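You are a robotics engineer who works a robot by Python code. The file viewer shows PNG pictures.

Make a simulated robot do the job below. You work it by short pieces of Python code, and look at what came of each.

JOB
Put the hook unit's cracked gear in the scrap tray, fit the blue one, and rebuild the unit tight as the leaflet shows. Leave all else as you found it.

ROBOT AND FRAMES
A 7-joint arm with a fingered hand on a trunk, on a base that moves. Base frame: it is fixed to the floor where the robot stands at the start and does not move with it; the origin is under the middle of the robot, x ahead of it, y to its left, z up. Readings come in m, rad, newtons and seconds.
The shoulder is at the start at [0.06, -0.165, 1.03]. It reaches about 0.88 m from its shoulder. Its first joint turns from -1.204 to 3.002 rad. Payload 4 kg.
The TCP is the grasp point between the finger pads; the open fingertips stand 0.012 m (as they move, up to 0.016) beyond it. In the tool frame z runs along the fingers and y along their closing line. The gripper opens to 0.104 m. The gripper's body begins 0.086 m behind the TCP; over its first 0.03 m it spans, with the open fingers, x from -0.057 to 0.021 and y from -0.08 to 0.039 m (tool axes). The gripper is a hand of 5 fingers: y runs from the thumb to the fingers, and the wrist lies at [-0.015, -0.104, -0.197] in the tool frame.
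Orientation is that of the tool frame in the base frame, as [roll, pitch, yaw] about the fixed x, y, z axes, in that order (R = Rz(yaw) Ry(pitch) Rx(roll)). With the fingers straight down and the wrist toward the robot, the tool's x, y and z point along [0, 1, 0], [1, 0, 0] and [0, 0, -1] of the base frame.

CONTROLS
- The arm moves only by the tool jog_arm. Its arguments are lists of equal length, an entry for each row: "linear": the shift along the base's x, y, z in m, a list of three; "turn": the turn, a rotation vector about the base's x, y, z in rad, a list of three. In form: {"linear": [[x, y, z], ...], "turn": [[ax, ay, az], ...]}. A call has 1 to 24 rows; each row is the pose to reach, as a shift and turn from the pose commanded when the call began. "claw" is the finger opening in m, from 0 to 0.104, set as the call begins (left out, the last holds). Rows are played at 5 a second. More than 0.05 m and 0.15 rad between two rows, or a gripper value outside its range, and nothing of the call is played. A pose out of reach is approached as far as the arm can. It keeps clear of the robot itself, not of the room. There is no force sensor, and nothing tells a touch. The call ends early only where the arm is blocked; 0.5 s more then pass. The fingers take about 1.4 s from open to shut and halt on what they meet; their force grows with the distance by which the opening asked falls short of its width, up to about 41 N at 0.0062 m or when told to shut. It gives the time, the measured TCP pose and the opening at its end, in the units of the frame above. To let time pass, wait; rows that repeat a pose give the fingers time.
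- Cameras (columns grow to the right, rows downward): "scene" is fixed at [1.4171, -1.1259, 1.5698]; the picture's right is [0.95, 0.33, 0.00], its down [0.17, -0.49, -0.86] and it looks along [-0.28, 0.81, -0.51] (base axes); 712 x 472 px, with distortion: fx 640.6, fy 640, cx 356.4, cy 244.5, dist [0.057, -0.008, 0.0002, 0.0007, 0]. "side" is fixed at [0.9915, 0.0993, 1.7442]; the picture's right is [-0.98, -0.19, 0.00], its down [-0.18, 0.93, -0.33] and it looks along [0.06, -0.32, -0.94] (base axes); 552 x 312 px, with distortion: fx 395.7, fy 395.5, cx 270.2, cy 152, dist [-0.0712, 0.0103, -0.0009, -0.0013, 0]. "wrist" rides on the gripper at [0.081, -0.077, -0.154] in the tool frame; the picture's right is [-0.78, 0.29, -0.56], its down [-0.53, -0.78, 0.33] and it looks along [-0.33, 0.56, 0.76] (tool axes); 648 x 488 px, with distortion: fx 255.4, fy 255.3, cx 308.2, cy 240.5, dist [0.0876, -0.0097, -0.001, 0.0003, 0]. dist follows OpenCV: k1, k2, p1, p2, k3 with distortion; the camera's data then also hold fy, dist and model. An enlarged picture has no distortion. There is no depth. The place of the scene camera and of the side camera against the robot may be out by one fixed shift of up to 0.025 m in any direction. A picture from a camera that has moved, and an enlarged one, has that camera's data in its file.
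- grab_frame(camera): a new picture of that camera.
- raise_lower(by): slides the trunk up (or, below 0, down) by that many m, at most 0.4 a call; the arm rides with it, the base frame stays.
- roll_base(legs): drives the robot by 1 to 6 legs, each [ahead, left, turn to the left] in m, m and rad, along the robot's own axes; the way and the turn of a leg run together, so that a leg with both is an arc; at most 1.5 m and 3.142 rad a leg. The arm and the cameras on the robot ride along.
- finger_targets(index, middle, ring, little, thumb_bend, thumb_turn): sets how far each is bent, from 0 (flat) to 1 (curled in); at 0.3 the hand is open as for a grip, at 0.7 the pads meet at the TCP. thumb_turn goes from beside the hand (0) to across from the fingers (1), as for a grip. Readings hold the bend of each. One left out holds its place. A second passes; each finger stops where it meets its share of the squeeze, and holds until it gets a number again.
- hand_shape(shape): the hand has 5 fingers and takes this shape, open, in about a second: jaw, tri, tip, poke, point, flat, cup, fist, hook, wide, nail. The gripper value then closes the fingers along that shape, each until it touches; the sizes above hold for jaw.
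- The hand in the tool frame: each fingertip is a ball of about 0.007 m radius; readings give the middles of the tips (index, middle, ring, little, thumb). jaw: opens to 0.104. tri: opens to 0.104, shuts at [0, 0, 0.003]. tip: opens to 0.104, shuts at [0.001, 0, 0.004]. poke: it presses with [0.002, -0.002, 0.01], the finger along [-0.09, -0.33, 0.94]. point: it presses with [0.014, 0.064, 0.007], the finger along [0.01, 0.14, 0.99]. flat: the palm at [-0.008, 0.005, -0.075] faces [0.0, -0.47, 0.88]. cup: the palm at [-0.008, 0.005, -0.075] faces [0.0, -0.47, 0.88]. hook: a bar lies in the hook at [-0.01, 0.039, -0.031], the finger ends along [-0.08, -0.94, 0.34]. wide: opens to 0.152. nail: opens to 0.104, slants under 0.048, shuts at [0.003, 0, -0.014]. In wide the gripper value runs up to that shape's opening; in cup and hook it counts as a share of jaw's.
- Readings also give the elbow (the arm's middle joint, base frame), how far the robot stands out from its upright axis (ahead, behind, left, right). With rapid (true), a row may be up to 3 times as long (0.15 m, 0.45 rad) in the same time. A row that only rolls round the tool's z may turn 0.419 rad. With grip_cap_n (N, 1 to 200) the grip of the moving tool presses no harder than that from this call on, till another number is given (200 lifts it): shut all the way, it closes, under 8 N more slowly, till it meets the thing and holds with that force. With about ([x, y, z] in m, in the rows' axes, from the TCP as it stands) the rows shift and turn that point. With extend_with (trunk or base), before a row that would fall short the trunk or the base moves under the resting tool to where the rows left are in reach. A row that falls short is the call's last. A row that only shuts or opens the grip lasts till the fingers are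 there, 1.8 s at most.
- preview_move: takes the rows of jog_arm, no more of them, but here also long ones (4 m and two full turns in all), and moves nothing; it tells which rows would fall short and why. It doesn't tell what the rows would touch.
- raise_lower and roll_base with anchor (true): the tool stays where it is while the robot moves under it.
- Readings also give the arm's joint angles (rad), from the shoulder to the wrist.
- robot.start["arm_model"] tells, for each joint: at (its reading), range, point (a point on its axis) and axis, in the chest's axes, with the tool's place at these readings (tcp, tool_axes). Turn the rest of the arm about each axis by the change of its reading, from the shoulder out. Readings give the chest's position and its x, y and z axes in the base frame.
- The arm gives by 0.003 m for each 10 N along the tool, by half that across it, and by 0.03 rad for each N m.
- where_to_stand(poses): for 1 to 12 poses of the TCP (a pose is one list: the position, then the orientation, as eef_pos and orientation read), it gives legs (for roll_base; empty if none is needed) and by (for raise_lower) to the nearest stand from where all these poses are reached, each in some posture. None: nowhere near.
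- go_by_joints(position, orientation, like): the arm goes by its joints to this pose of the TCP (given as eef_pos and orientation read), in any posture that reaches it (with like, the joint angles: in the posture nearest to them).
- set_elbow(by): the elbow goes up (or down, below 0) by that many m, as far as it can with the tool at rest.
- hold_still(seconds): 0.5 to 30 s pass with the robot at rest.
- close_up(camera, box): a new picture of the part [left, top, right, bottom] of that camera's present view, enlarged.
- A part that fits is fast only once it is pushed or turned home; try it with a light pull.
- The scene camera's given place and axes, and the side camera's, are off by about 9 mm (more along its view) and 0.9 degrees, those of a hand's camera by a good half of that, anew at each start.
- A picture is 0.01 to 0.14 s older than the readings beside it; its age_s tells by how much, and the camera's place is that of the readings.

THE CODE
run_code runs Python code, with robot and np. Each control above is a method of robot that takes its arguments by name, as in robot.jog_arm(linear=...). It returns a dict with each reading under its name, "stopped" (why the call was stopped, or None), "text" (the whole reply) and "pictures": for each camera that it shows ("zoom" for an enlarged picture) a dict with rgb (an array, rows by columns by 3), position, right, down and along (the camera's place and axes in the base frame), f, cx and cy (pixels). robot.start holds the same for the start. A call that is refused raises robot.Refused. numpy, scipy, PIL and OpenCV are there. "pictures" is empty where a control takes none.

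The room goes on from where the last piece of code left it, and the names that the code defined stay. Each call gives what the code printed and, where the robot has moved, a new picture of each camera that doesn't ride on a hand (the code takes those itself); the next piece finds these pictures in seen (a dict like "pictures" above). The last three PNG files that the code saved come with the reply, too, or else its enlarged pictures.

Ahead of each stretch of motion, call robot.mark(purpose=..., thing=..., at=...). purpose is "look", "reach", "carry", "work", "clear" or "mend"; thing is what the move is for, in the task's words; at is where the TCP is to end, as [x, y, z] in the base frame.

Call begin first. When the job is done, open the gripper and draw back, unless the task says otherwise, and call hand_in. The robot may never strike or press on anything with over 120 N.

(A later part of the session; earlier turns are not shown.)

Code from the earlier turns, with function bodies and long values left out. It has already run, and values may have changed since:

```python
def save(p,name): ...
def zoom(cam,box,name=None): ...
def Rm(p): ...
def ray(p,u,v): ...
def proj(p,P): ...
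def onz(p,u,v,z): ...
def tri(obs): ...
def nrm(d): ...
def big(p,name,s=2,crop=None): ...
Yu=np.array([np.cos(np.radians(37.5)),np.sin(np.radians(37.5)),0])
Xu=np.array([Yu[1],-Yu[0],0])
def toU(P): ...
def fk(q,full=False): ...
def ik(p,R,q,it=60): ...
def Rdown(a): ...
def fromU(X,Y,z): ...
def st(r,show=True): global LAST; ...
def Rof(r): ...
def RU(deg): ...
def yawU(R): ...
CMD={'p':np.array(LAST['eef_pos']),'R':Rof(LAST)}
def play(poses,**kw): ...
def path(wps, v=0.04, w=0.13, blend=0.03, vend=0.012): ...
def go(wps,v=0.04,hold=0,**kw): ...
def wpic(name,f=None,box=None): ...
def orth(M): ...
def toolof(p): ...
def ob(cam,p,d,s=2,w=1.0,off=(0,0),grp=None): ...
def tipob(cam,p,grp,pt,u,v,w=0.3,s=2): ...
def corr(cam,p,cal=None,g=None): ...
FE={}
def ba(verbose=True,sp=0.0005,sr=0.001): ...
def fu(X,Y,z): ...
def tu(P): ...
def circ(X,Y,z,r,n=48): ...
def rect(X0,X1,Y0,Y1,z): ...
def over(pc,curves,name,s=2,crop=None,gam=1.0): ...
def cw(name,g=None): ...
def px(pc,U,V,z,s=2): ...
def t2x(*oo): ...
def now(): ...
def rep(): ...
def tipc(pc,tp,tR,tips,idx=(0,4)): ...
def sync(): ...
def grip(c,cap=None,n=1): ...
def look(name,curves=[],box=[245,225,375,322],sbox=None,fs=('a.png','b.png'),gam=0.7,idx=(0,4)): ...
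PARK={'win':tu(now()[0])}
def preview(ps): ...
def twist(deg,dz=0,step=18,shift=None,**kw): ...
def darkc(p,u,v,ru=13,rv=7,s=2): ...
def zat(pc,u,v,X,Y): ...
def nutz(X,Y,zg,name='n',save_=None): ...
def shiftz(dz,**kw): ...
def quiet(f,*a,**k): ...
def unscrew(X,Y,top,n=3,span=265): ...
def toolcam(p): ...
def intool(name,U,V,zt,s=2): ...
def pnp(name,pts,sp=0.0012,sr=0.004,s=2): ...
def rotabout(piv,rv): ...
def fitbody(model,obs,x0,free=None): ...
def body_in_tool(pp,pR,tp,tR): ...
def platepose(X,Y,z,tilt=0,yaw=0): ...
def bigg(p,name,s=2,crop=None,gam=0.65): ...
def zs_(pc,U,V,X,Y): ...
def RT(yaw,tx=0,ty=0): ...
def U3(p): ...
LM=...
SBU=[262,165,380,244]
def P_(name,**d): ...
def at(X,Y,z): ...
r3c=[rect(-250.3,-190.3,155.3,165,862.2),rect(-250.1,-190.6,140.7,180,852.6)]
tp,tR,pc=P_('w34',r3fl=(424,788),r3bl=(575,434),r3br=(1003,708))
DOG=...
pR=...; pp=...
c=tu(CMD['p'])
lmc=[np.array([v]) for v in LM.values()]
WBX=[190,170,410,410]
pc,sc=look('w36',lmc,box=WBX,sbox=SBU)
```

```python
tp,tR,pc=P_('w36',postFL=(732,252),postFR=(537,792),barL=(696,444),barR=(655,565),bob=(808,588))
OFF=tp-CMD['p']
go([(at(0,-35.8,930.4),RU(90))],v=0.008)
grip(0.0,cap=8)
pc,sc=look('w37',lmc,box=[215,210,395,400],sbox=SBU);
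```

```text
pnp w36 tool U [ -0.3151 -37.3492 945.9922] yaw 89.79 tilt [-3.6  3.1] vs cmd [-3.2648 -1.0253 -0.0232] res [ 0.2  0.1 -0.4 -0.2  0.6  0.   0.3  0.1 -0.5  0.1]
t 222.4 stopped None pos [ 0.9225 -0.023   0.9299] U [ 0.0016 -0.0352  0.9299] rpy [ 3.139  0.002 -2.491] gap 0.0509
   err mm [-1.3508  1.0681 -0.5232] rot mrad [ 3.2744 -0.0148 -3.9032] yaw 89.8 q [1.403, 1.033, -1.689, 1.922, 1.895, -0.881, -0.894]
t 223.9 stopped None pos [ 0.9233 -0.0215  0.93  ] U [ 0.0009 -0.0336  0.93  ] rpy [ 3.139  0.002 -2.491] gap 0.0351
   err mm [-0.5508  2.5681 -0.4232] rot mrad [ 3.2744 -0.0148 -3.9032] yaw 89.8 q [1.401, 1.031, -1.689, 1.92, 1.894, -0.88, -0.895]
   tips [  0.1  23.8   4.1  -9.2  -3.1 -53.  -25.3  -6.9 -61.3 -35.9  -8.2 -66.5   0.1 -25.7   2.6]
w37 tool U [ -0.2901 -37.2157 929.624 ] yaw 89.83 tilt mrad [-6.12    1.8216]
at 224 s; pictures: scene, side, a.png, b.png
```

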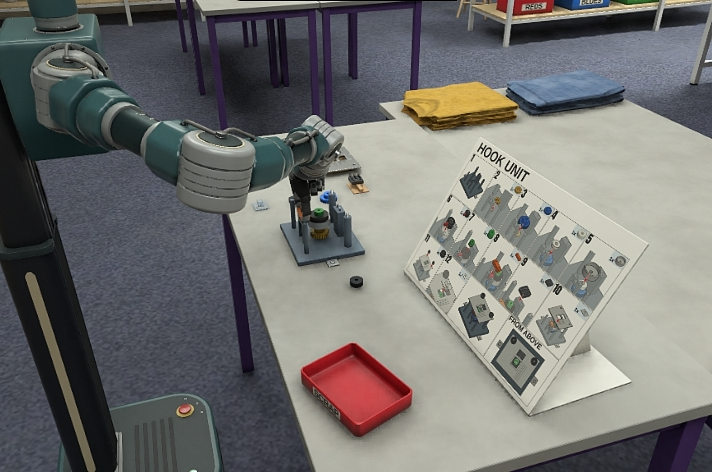

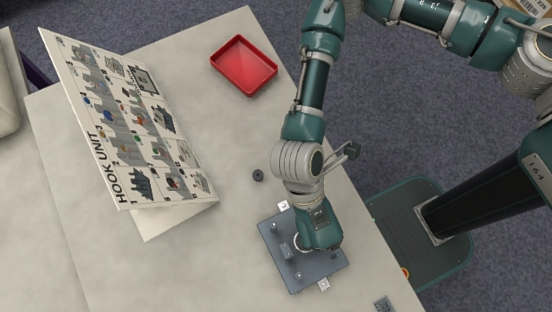

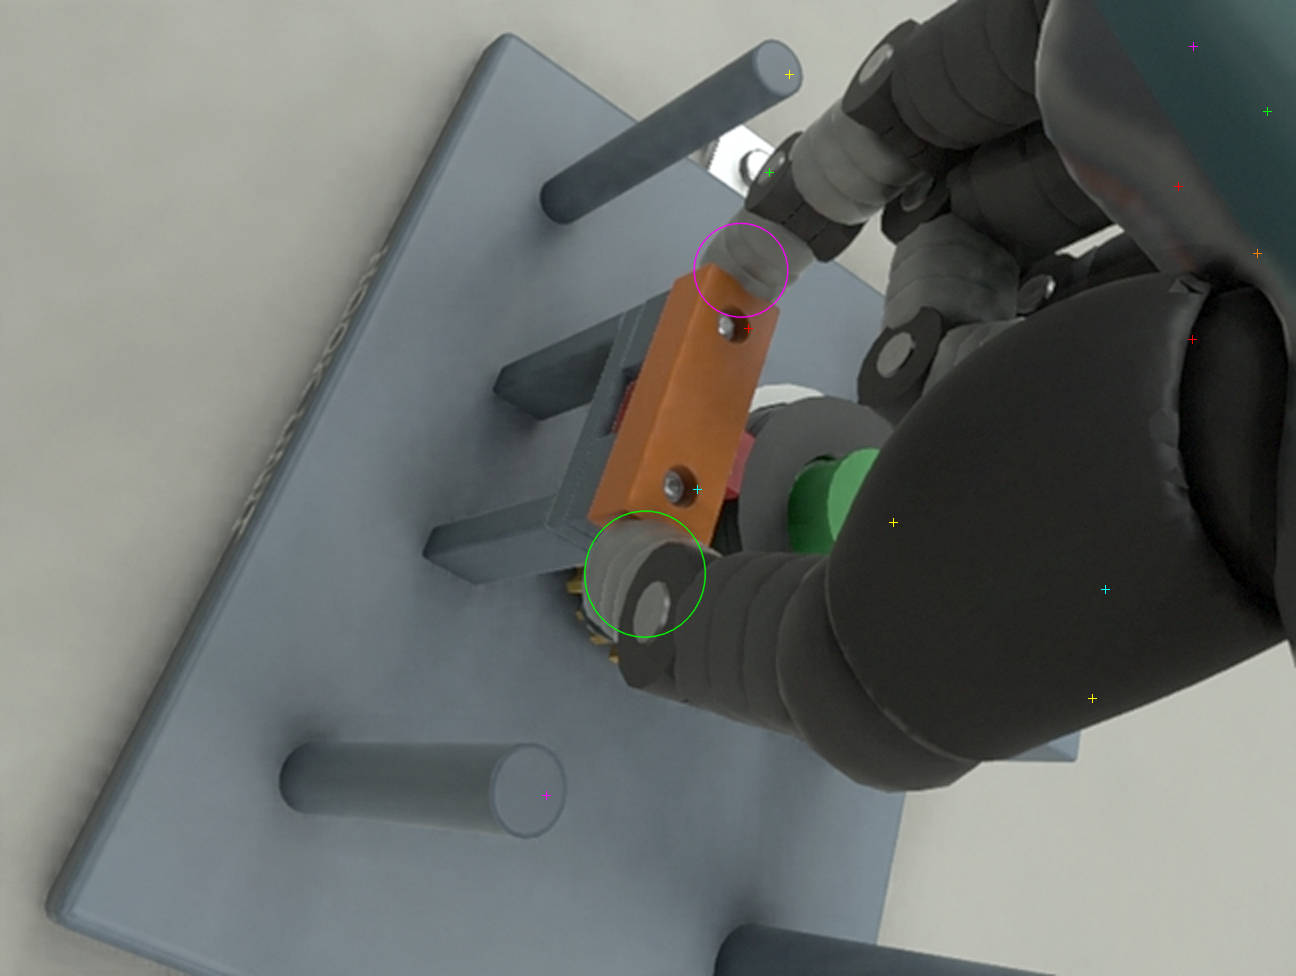

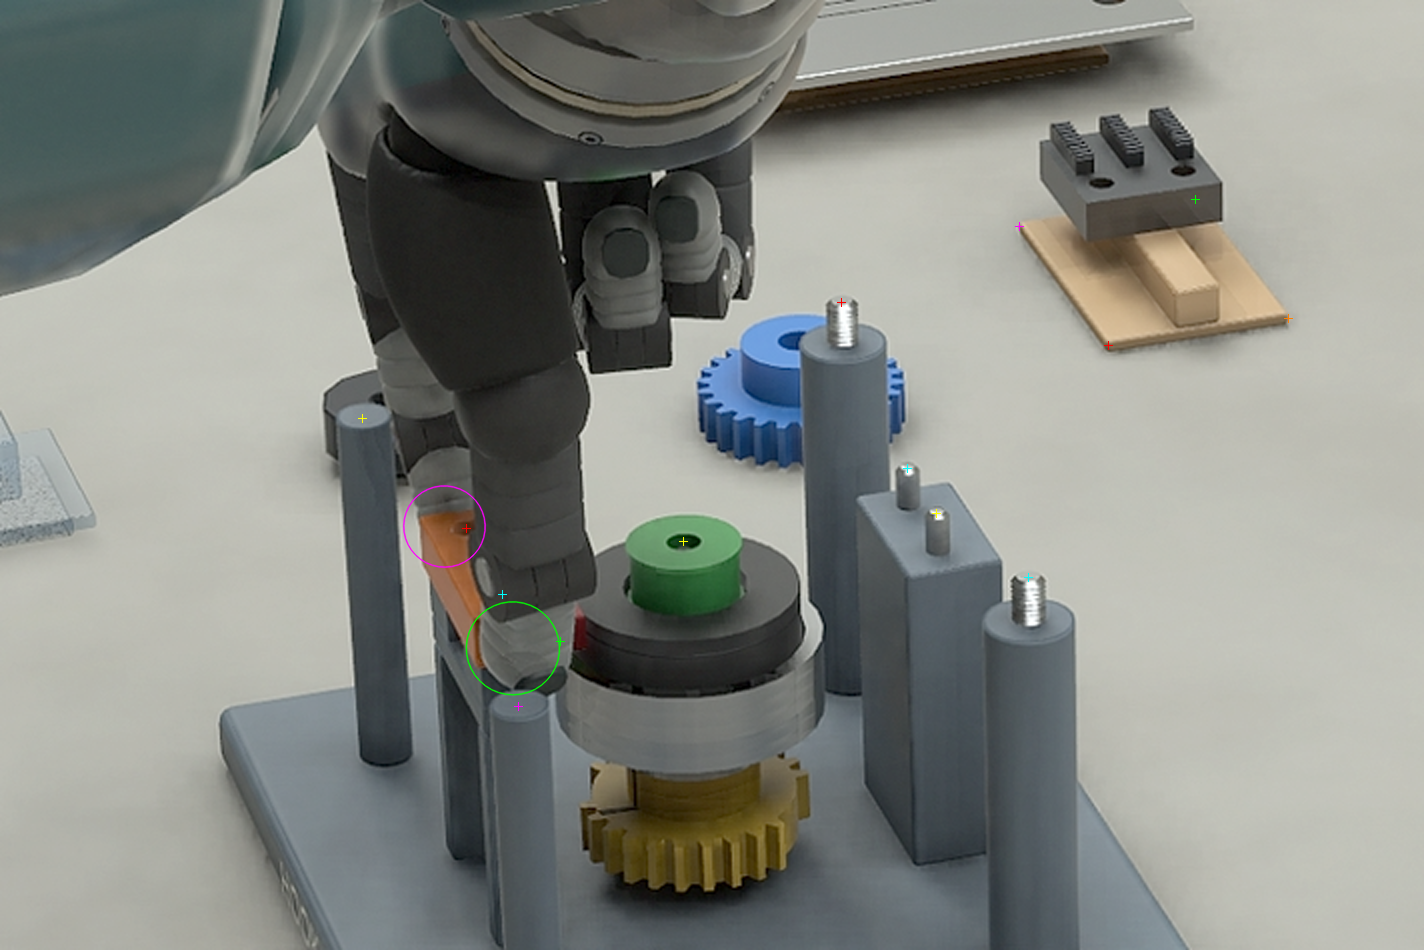

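```python
tp,tR,pc=P_('w37',postFL=(777,69),postFR=(528,790),barL=(735,324),barR=(681,486))
robot.mark(purpose='carry',thing='orange bar',at=list(map(float,fu(-200,160,871))))
p1=CMD['p'].copy()
go([(p1+[0,0,0.010],RU(90),0.005),(p1+[0,0,0.035],RU(90),0.015),(fu(-40,5,982),RU(70)),(fu(-170,140,945),RU(12)),(fu(-199.3,159.3,902),RU(0)),(fu(-199.3,159.3,879),RU(0),0.012)]);rep()
pc,sc=look('w38',r3c,box=[220,210,380,330]);
```

```text
pnp w37 tool U [ -0.6132 -35.1956 930.2941] yaw 89.85 tilt [-5.1  1.9] vs cmd [-3.8779 -0.4209 -0.1291] res [-0.1  0.5 -0.1  0.3 -0.3 -0.2  0.6 -0.5]
t 228.5 stopped None pos [0.9539 0.2568 0.8777] U [-0.2013  0.16    0.8777] rpy [ 3.139 -0.002  2.22 ] gap 0.0348
   err mm [-0.607   2.0174 -1.3   ] rot mrad [ 3.1628 -0.8477 -5.2974] yaw -0.3 q [1.367, 0.161, -1.745, 1.307, 0.759, -1.134, 1.408]
cam-tool U [-202.4004  159.0567  879.4579] cmd U [-199.3  159.3  879. ] read U [-201.2701  160.0466  877.7   ] rot err mrad [ 3.6266 -1.9811 -4.367 ]
w38 tool U [-202.4004  159.0567  879.4579] yaw -0.25 tilt mrad [-1.6629  3.783 ]
at 228 s; pictures: scene, side, a.png, b.png
```

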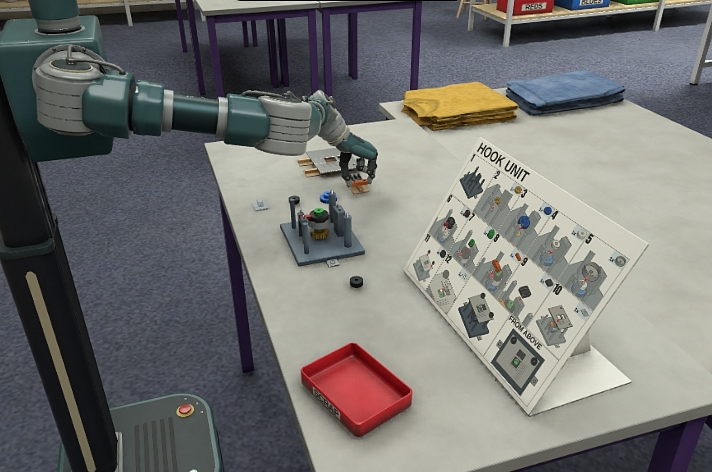

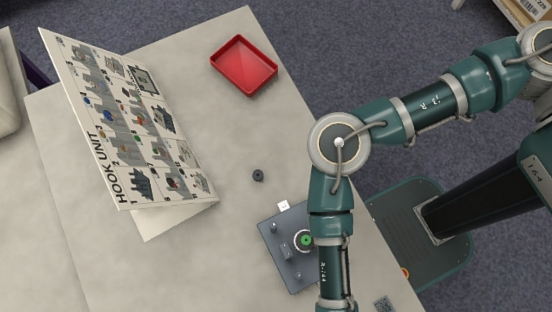

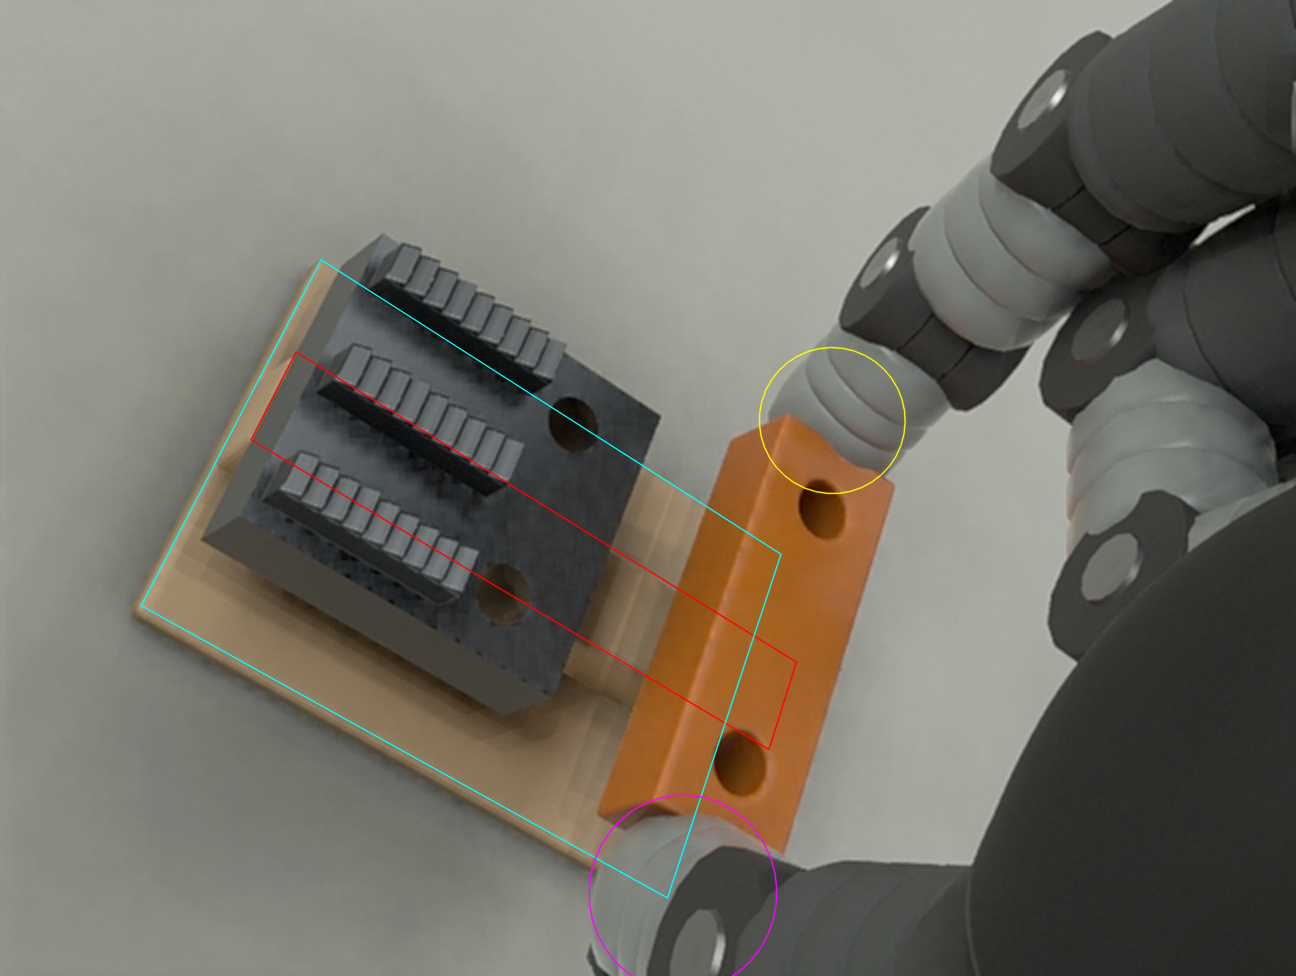

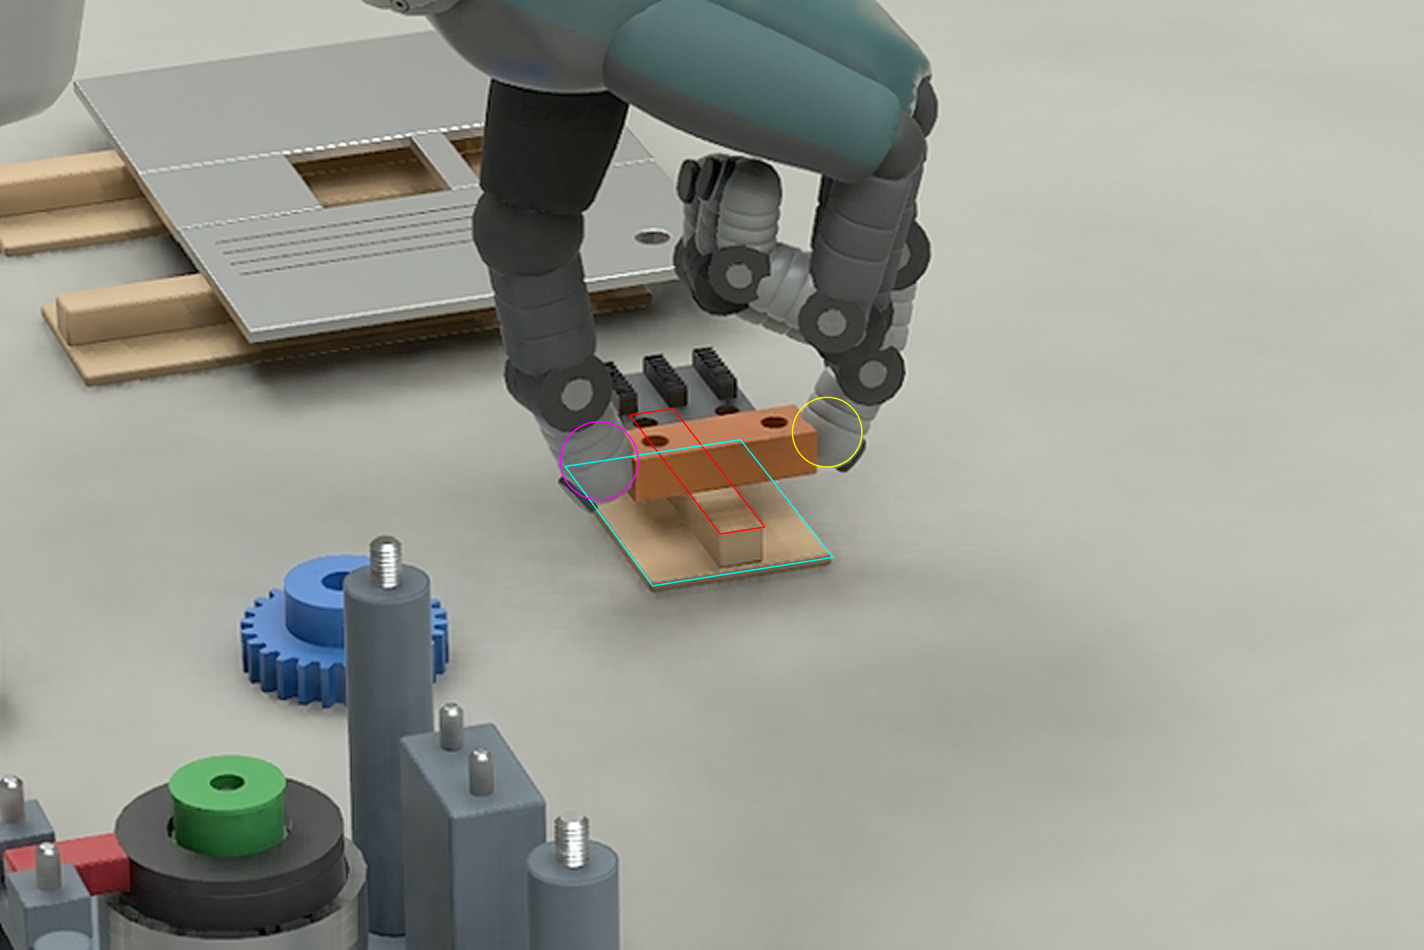

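```python
tp,tR,pc=P_('w38',r3fl=(134,608),r3bl=(318,262))
BAR=dict(FL=(-19.8,-7,0),FR=(19.8,-7,0),BL=(-19.8,7,0),BR=(19.8,7,0),hL=(-13,0,0),hR=(13,0,0),bFL=(-19.8,-7,-9),bFR=(19.8,-7,-9),bBL=(-19.8,7,-9),bBR=(19.8,7,-9))
pp,pR=fitbody(BAR,[(pc,dict(FL=(787,413),BL=(894,485),hL=(822,509),hR=(740,763),bFL=(729,441),bFR=(597,813))),(sc,dict(BL=(817,427),FL=(795,405),hR=(655,441),hL=(774,422),bBR=(637,502),bBL=(817,472)))],[-200,160,878,0,0,-1.57])
print('normal',pR[:,2],body_in_tool(pp,pR,tp,tR)[0])
d=np.array([-200.5,160.2,871.0])-pp;print(d)
assert np.abs(d[:2]).max()<4 and -11<d[2]<-5
c=tu(CMD['p'])+d
go([(fu(*c),RU(0))],v=0.004)
PARK['bar']=tu(CMD['p'])
robot.mark(purpose='clear',thing='orange bar',at=list(map(float,fu(-200,160,900))))
grip(0.052)
pc,sc=look('w39',r3c,box=[220,210,380,330]);
Sg=zoom('scene',SBU);Dg=zoom('side',[260,214,352,266]);bigg(Dg,'c.png')
```

```text
pnp w38 tool U [-202.1621  159.3908  879.8819] yaw -0.14 tilt [-1.8  3.5] vs cmd [-2.8621  0.0908  0.8819] res [ 0.4  0.3 -0.5 -0.3]
body pos [-202.1883  158.4955  879.4159] rot deg [  0.8736  -0.0358 -89.4843] rms 0.78 max 1.7
normal [-0.0101 -0.0094  0.9999] [ 0.0233 -0.897   0.463 ]
[ 1.6883  1.7045 -8.4159]
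t 229.3 stopped None pos [0.9577 0.2559 0.8712] U [-0.1982  0.1625  0.8712] rpy [ 3.138 -0.002  2.222] gap 0.0349
   err mm [0.8129 1.4192 0.6159] rot mrad [ 3.7711 -1.6389 -3.2984] yaw -0.2 q [1.353, 0.161, -1.747, 1.29, 0.75, -1.121, 1.405]
t 231.0 stopped None pos [0.9576 0.2559 0.8697] U [-0.1983  0.1624  0.8697] rpy [ 3.139 -0.002  2.222] gap 0.0511
   err mm [ 0.7129  1.4192 -0.8841] rot mrad [ 3.1636 -0.8446 -3.2974] yaw -0.2 q [1.353, 0.161, -1.747, 1.29, 0.749, -1.121, 1.407]
   tips [ -1.8  31.5   3.9  -8.8  -2.7 -47.7 -25.3  -7.2 -55.4 -36.5  -8.5 -61.9  -0.2 -34.2   3.2]
w39 tool U [-199.3842  160.8036  870.7942] yaw -0.12 tilt mrad [-1.2034  2.4737]
at 231 s; pictures: scene, side, a.png, b.png, c.png
```

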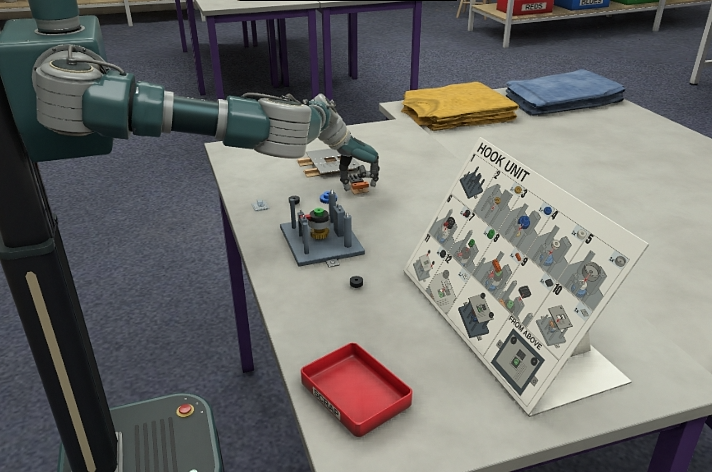

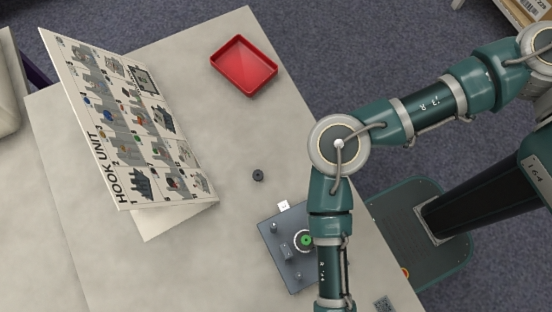

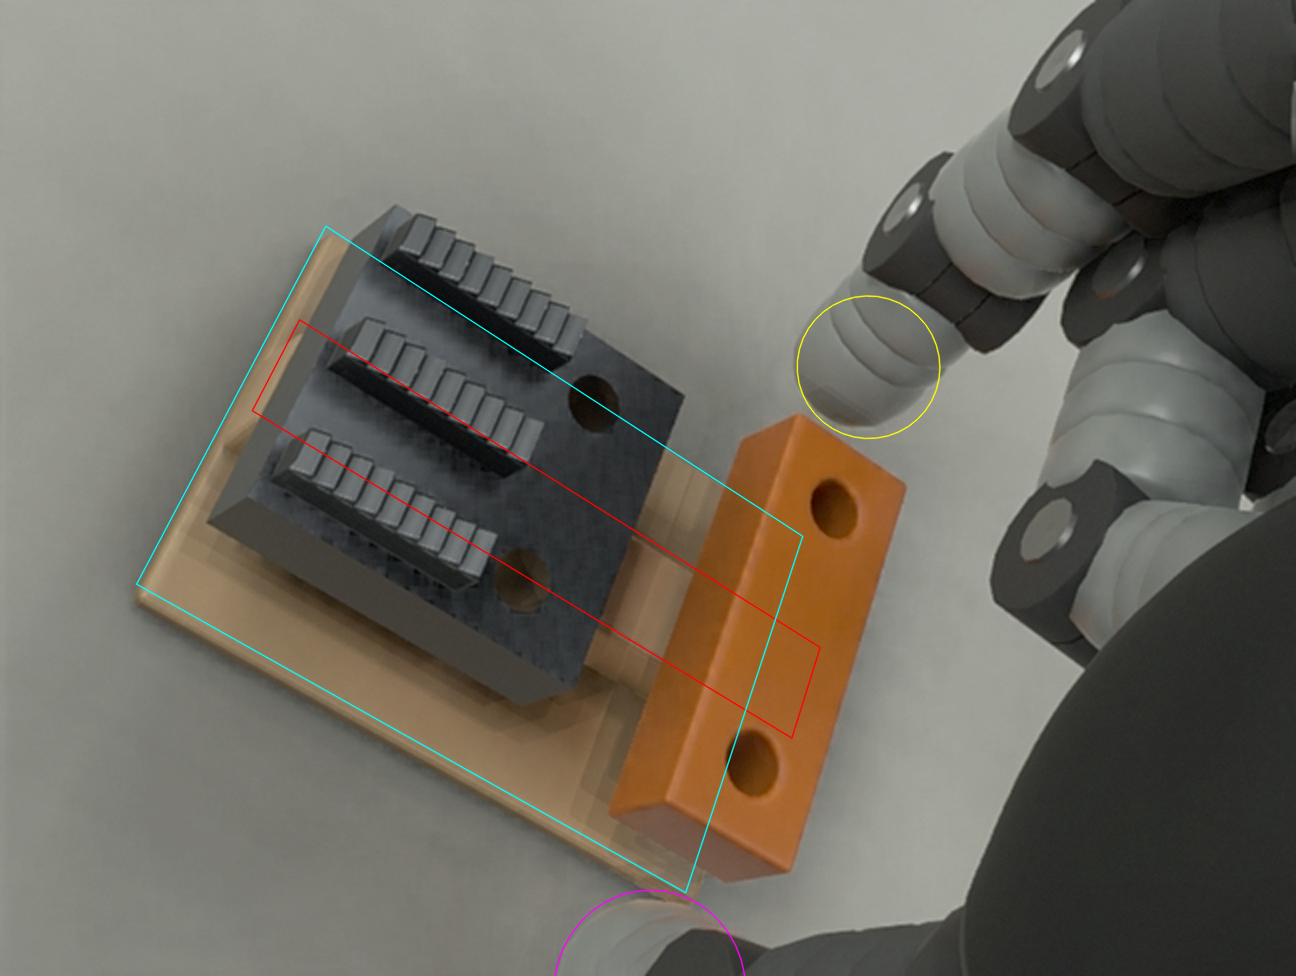

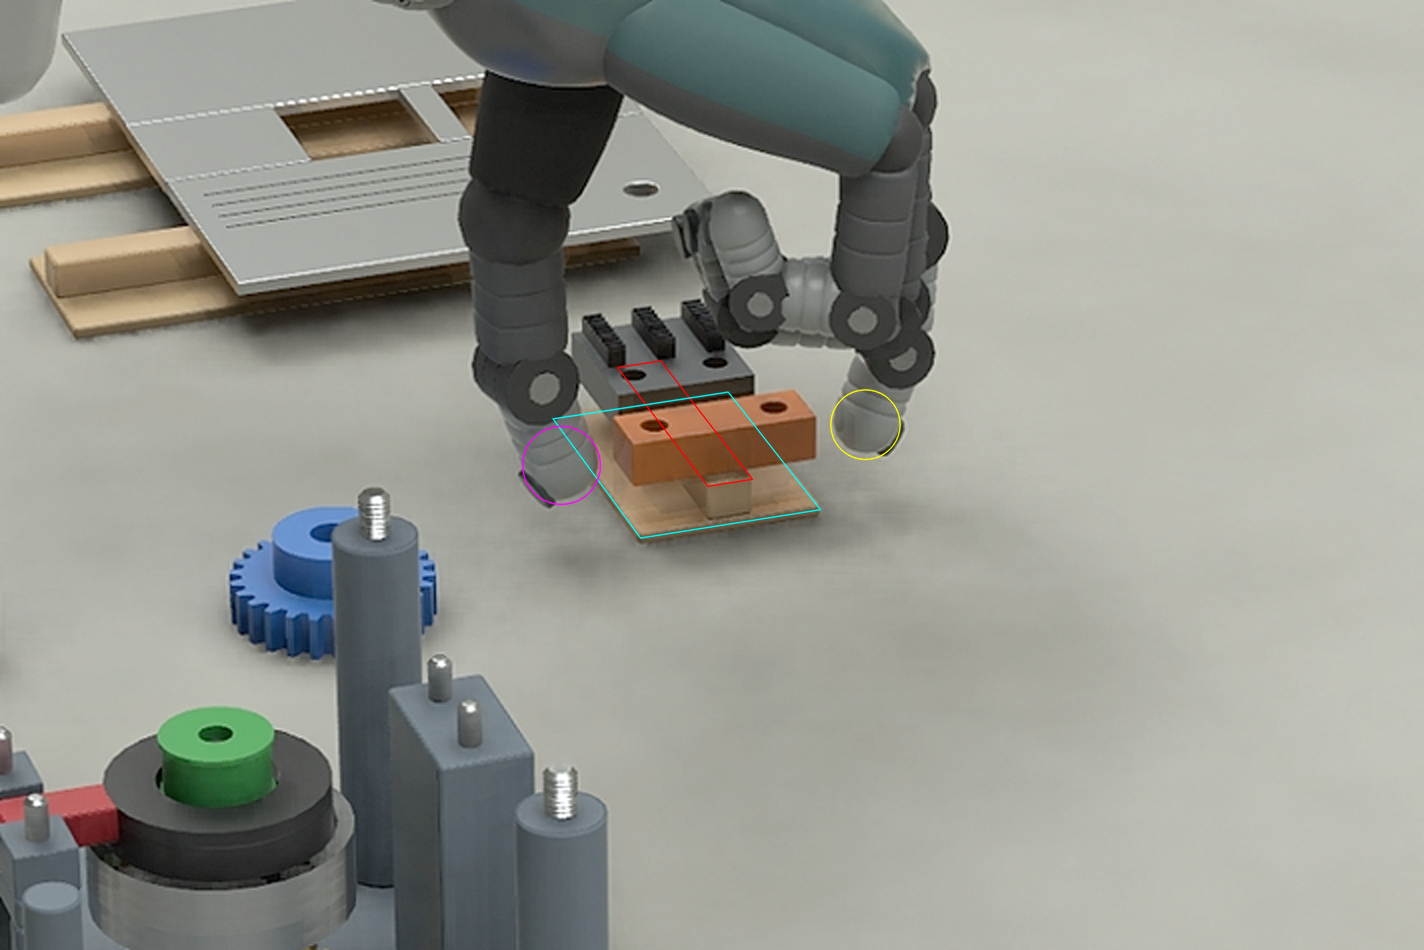

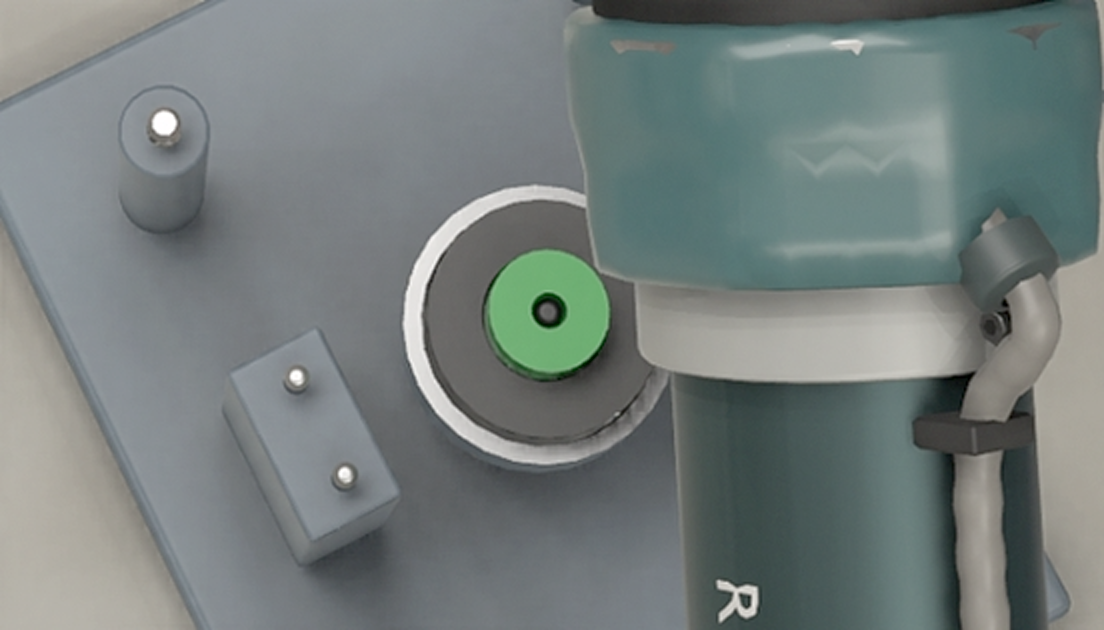

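```python
sg=corr('s',Sg);dg=corr('d',Dg)
print('pins',px(dg,296,378,930.6),px(dg,344,474,930.6))
robot.mark(purpose='reach',thing='green bobbin',at=list(map(float,fu(0,0,931.2))))
OFF=(-3.3*Xu-0.3*Yu)/1000
c=tu(CMD['p'])
go([(fu(c[0],c[1],900),RU(0),0.02),(fu(-150,115,975),RU(25)),(fu(-15,10,990),RU(82)),(at(0,0,980),RU(90))]);
r=st(robot.hand_shape(shape='tri'))
go([(at(0,0,946),RU(90))],v=0.012,claw=0.034,hold=1);rep()
for k in ('barL','barR'): del LM[k]
LM.update(gpL=fu(-13,-35.9,929.2),gpR=fu(13,-35.9,929.2))
lmc=[np.array([v]) for v in LM.values()]
pc,sc=look('w40',lmc,box=WBX,sbox=SBU,idx=(0,1,4));
```

```text
pins [  8.9076  44.3253 930.6   ] [ -8.8801  44.2415 930.6   ]
t 234.6 stopped None pos [ 0.9525 -0.0018  0.9793] U [0.003  0.0015 0.9793] rpy [ 3.141 -0.001 -2.489] gap 0.0511
   err mm [ 0.8011  0.9439 -0.7   ] rot mrad [-0.1375  1.1543 -1.9061] yaw 89.9 q [1.473, 0.979, -1.606, 1.813, 1.983, -1.021, -0.902]
t 235.5 stopped None pos [ 0.9526 -0.0016  0.9792] U [0.0029 0.0017 0.9792] rpy [-3.141 -0.002 -2.491] gap 0.0978
t 237.2 stopped None pos [ 0.9521 -0.0004  0.9446] U [0.0017 0.002  0.9446] rpy [-3.141 -0.002 -2.491] gap 0.0362
   err mm [ 0.4011  2.3439 -1.4   ] rot mrad [-1.6853  1.2292 -3.9052] yaw 89.8 q [1.435, 0.967, -1.653, 1.796, 1.963, -0.958, -0.939]
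cam-tool U [  0.7685  -0.3924 946.0121] cmd U [  3.3   0.3 946. ] read U [  1.6846   2.0451 944.6   ] rot err mrad [-1.2115  3.1592 -3.7519]
w40 tool U [  0.7685  -0.3924 946.0121] yaw 89.78 tilt mrad [-0.9681 -3.242 ]
at 237 s; pictures: scene, side, a.png, b.png
```

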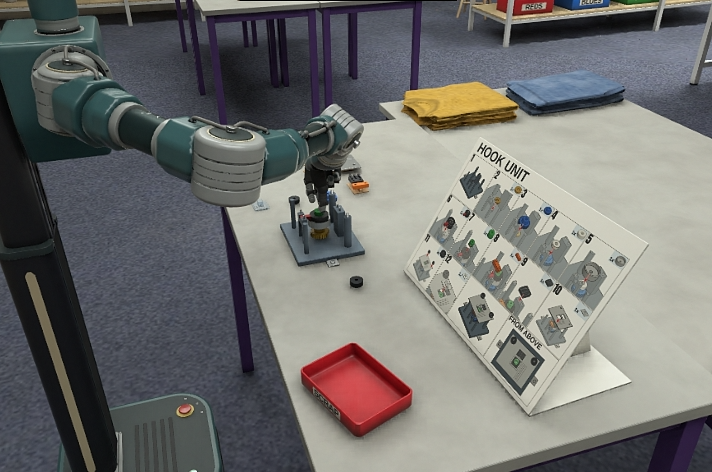

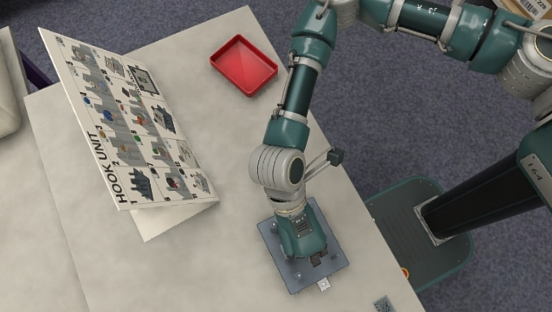

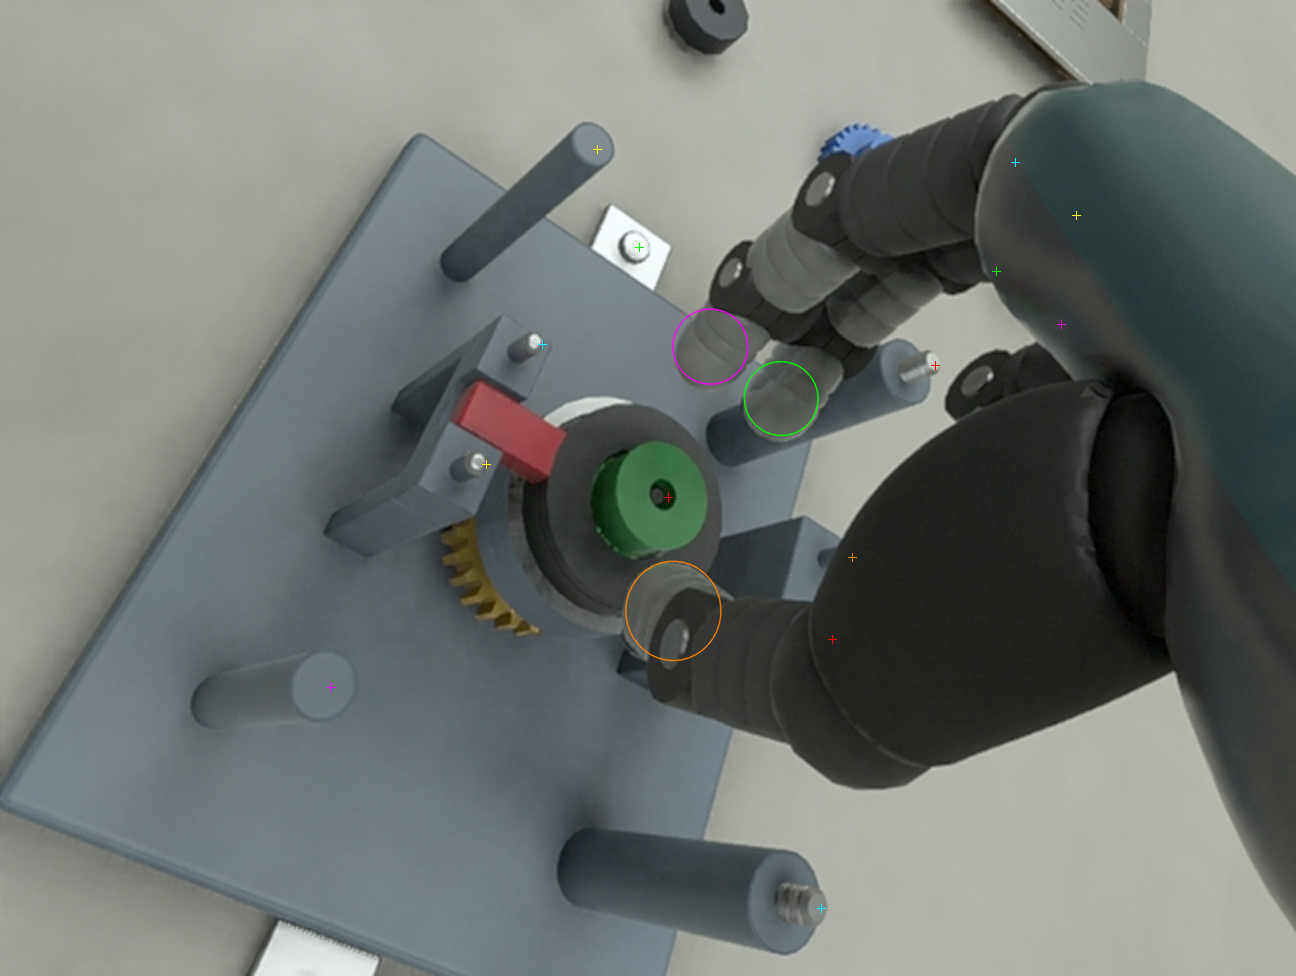

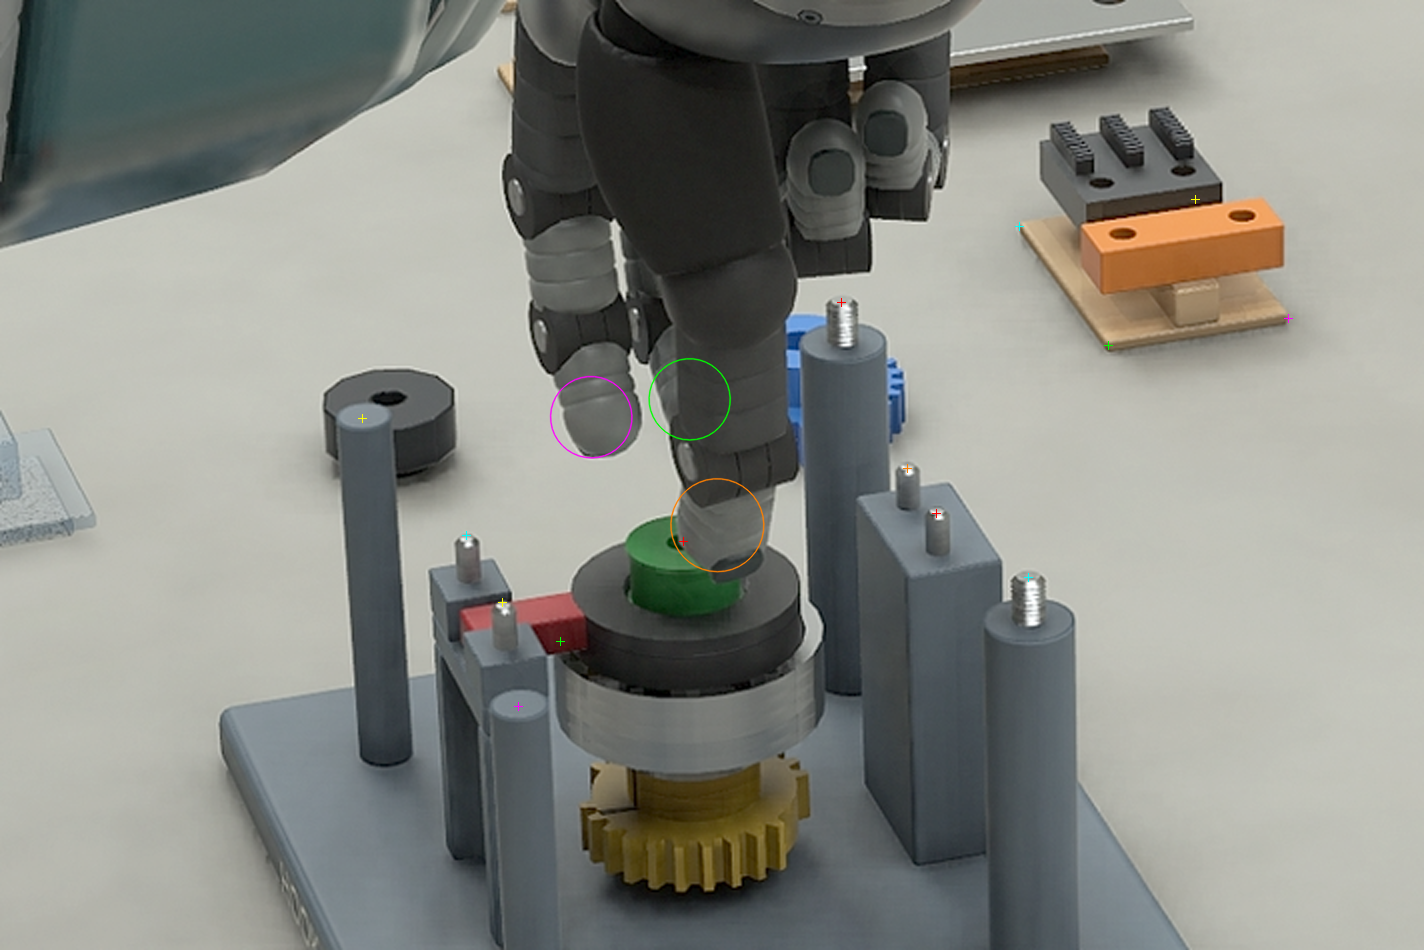

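```python
tp,tR,pc=P_('w40',postFL=(592,146),postFR=(323,685),boltL=(634,246),bob=(662,494),studL=(931,362),studR=(816,907))
print('gantry pins',t2x((pc,535,342),(sc,467,539)),t2x((pc,478,462),(sc,504,605)))
OFF=tp-CMD['p']
go([(at(0,0,931.3),RU(90))],v=0.008,claw=0.028)
grip(0.0,cap=6)
WBI=[235,225,365,322]
pc,sc=look('w41',lmc,box=WBI,sbox=SBU,idx=(0,1,4));
```

```text
pnp w40 tool U [  0.555    0.8867 945.9194] yaw 89.78 tilt [-2.  -2.9] vs cmd [-2.745   0.5867 -0.0806] res [-0.2 -0.2  0.   0.   0.3 -0.1  0.3  0.5 -0.1  0.2 -0.1 -0.3]
gantry pins (array([-13.1694, -35.713 , 928.2964]), array([0.07, 0.07])) (array([ 12.9261, -35.755 , 928.4832]), array([0.16, 0.16]))
t 238.2 stopped None pos [0.951  0.0004 0.9302] U [0.0004 0.0017 0.9302] rpy [-3.141 -0.002 -2.491] gap 0.0295
   err mm [ 0.3425  3.2434 -1.1806] rot mrad [-1.6853  1.2292 -3.9052] yaw 89.8 q [1.405, 0.96, -1.658, 1.784, 1.951, -0.935, -0.955]
t 239.3 stopped None pos [ 0.9507 -0.      0.9297] U [0.0005 0.0012 0.9297] rpy [ 3.14  -0.002 -2.491] gap 0.0128
   err mm [ 0.0425  2.8434 -1.6806] rot mrad [ 0.051   2.5562 -3.9074] yaw 89.8 q [1.405, 0.963, -1.656, 1.787, 1.951, -0.935, -0.953]
   tips [  8.6  12.7   3.7  -9.1  13.1   4.1 -25.3  -7.2 -55.4 -36.3  -7.6 -63.2   0.2 -15.7   3.1]
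w41 tool U [  0.4019  -1.3308 931.9722] yaw 89.85 tilt mrad [-3.9705 -2.9127]
at 239 s; pictures: scene, side, a.png, b.png
```

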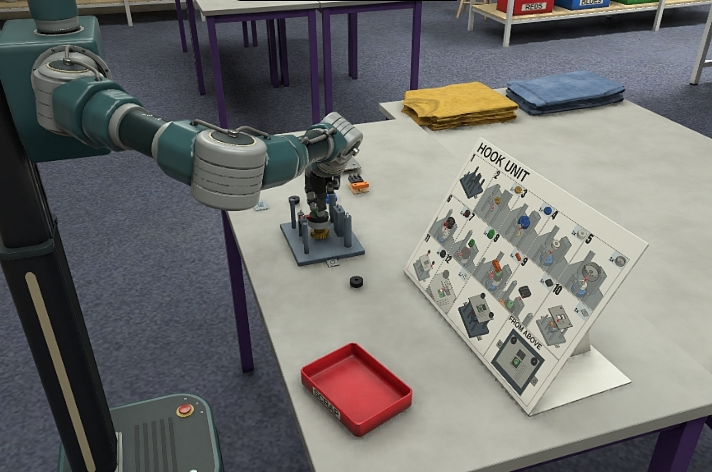

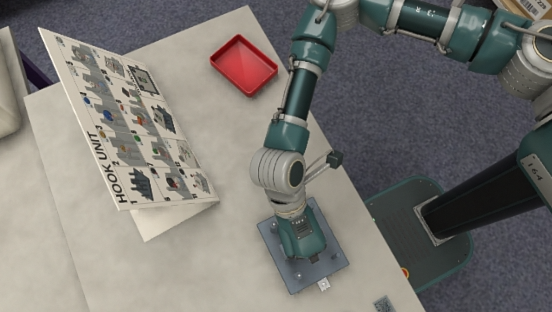

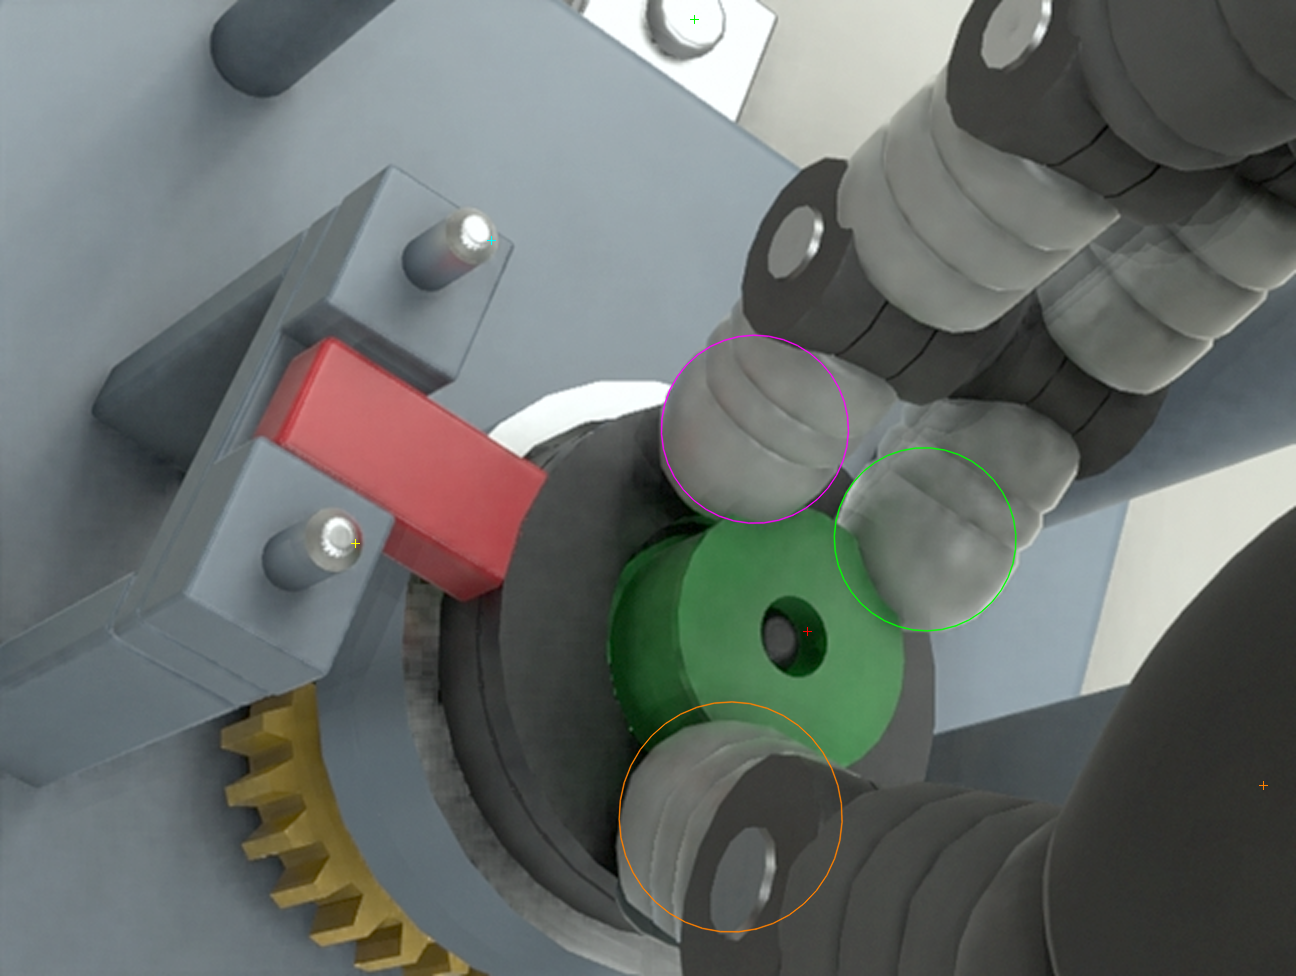

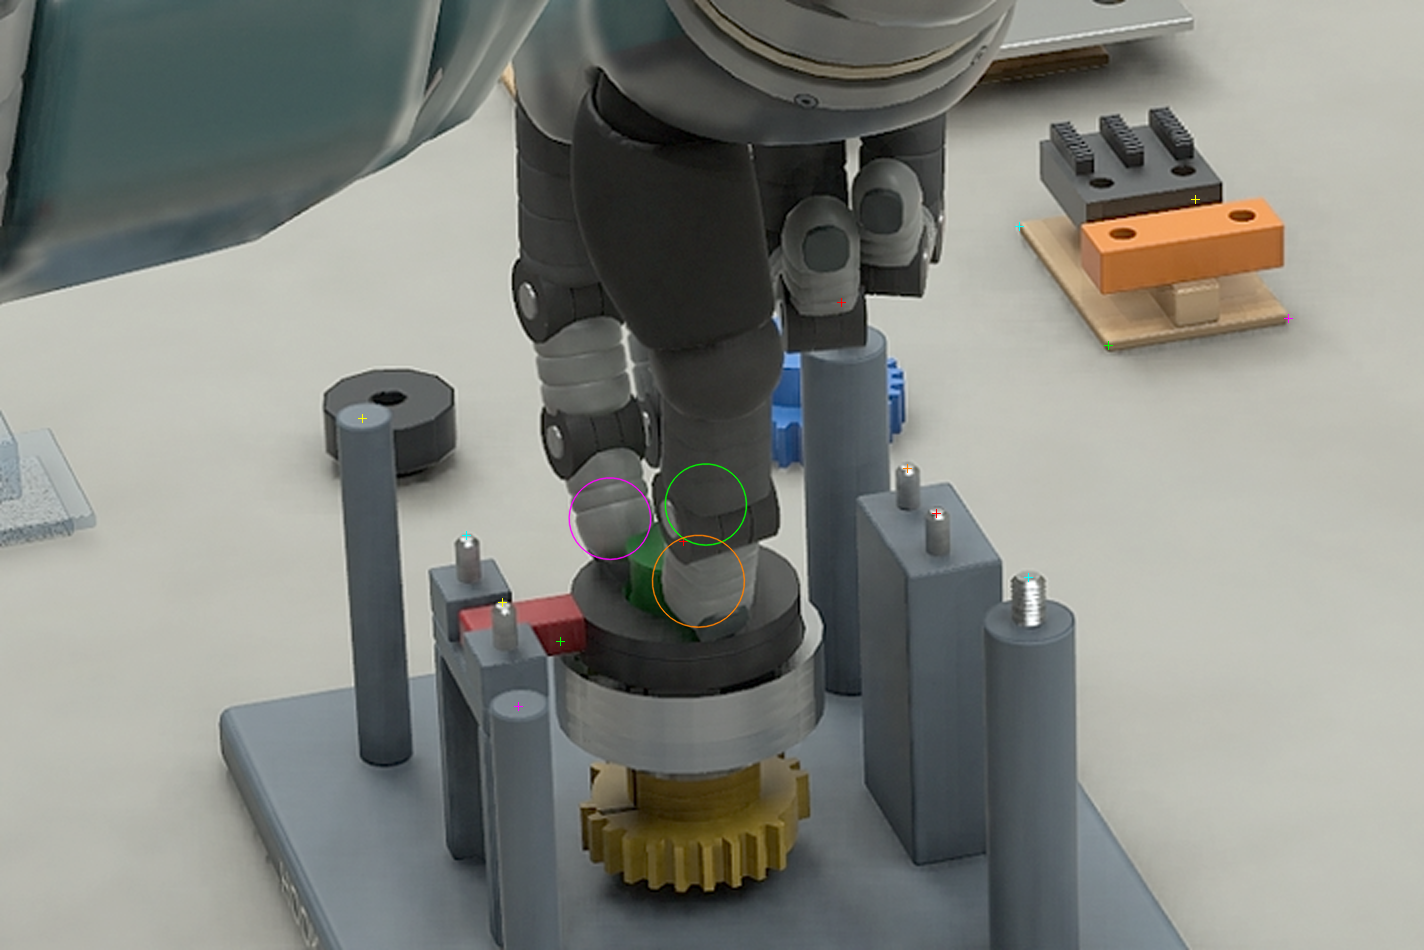

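```python
LM.update(gpL=fu(-13.1,-35.75,928.4),gpR=fu(12.95,-35.75,928.4),pinL=fu(-8.9,44.25,930.6),pinR=fu(8.9,44.25,930.6))
lmc=[np.array([v]) for v in LM.values()]
tp,tR,pc=P_('w41',gpL=(476,231),gpR=(339,534),boltL=(689,17));print('bob in tool',intool('w41',794,636,(tu(tp)[2]-928.2)))
robot.mark(purpose='carry',thing='green bobbin',at=list(map(float,fu(265,5,866))))
go([(CMD['p']+[0,0,0.018],RU(90))],v=0.006)
pc,sc=look('w42',lmc,box=WBI,sbox=SBU,idx=(0,1,4));
```

```text
pnp w41 tool U [  0.6106  -0.156  931.9615] yaw 90.03 tilt [-5.6 -5. ] vs cmd [-2.1344  0.4307  0.5809] res [ 0.1  0.5  0.  -0.2 -0.2 -0.4]
bob in tool [-0.4924 -0.5247  3.7615]
t 240.7 stopped None pos [ 0.9503 -0.002   0.9484] U [ 0.0019 -0.0004  0.9484] rpy [-3.141 -0.002 -2.491] gap 0.0142
   err mm [-0.3575  0.8434 -0.9806] rot mrad [-1.6853  1.2292 -3.9052] yaw 89.8 q [1.431, 0.974, -1.637, 1.805, 1.958, -0.969, -0.929]
w42 tool U [  2.2399  -1.2358 950.7574] yaw 89.81 tilt mrad [-0.2012 -3.1866]
at 241 s; pictures: scene, side, a.png, b.png
```

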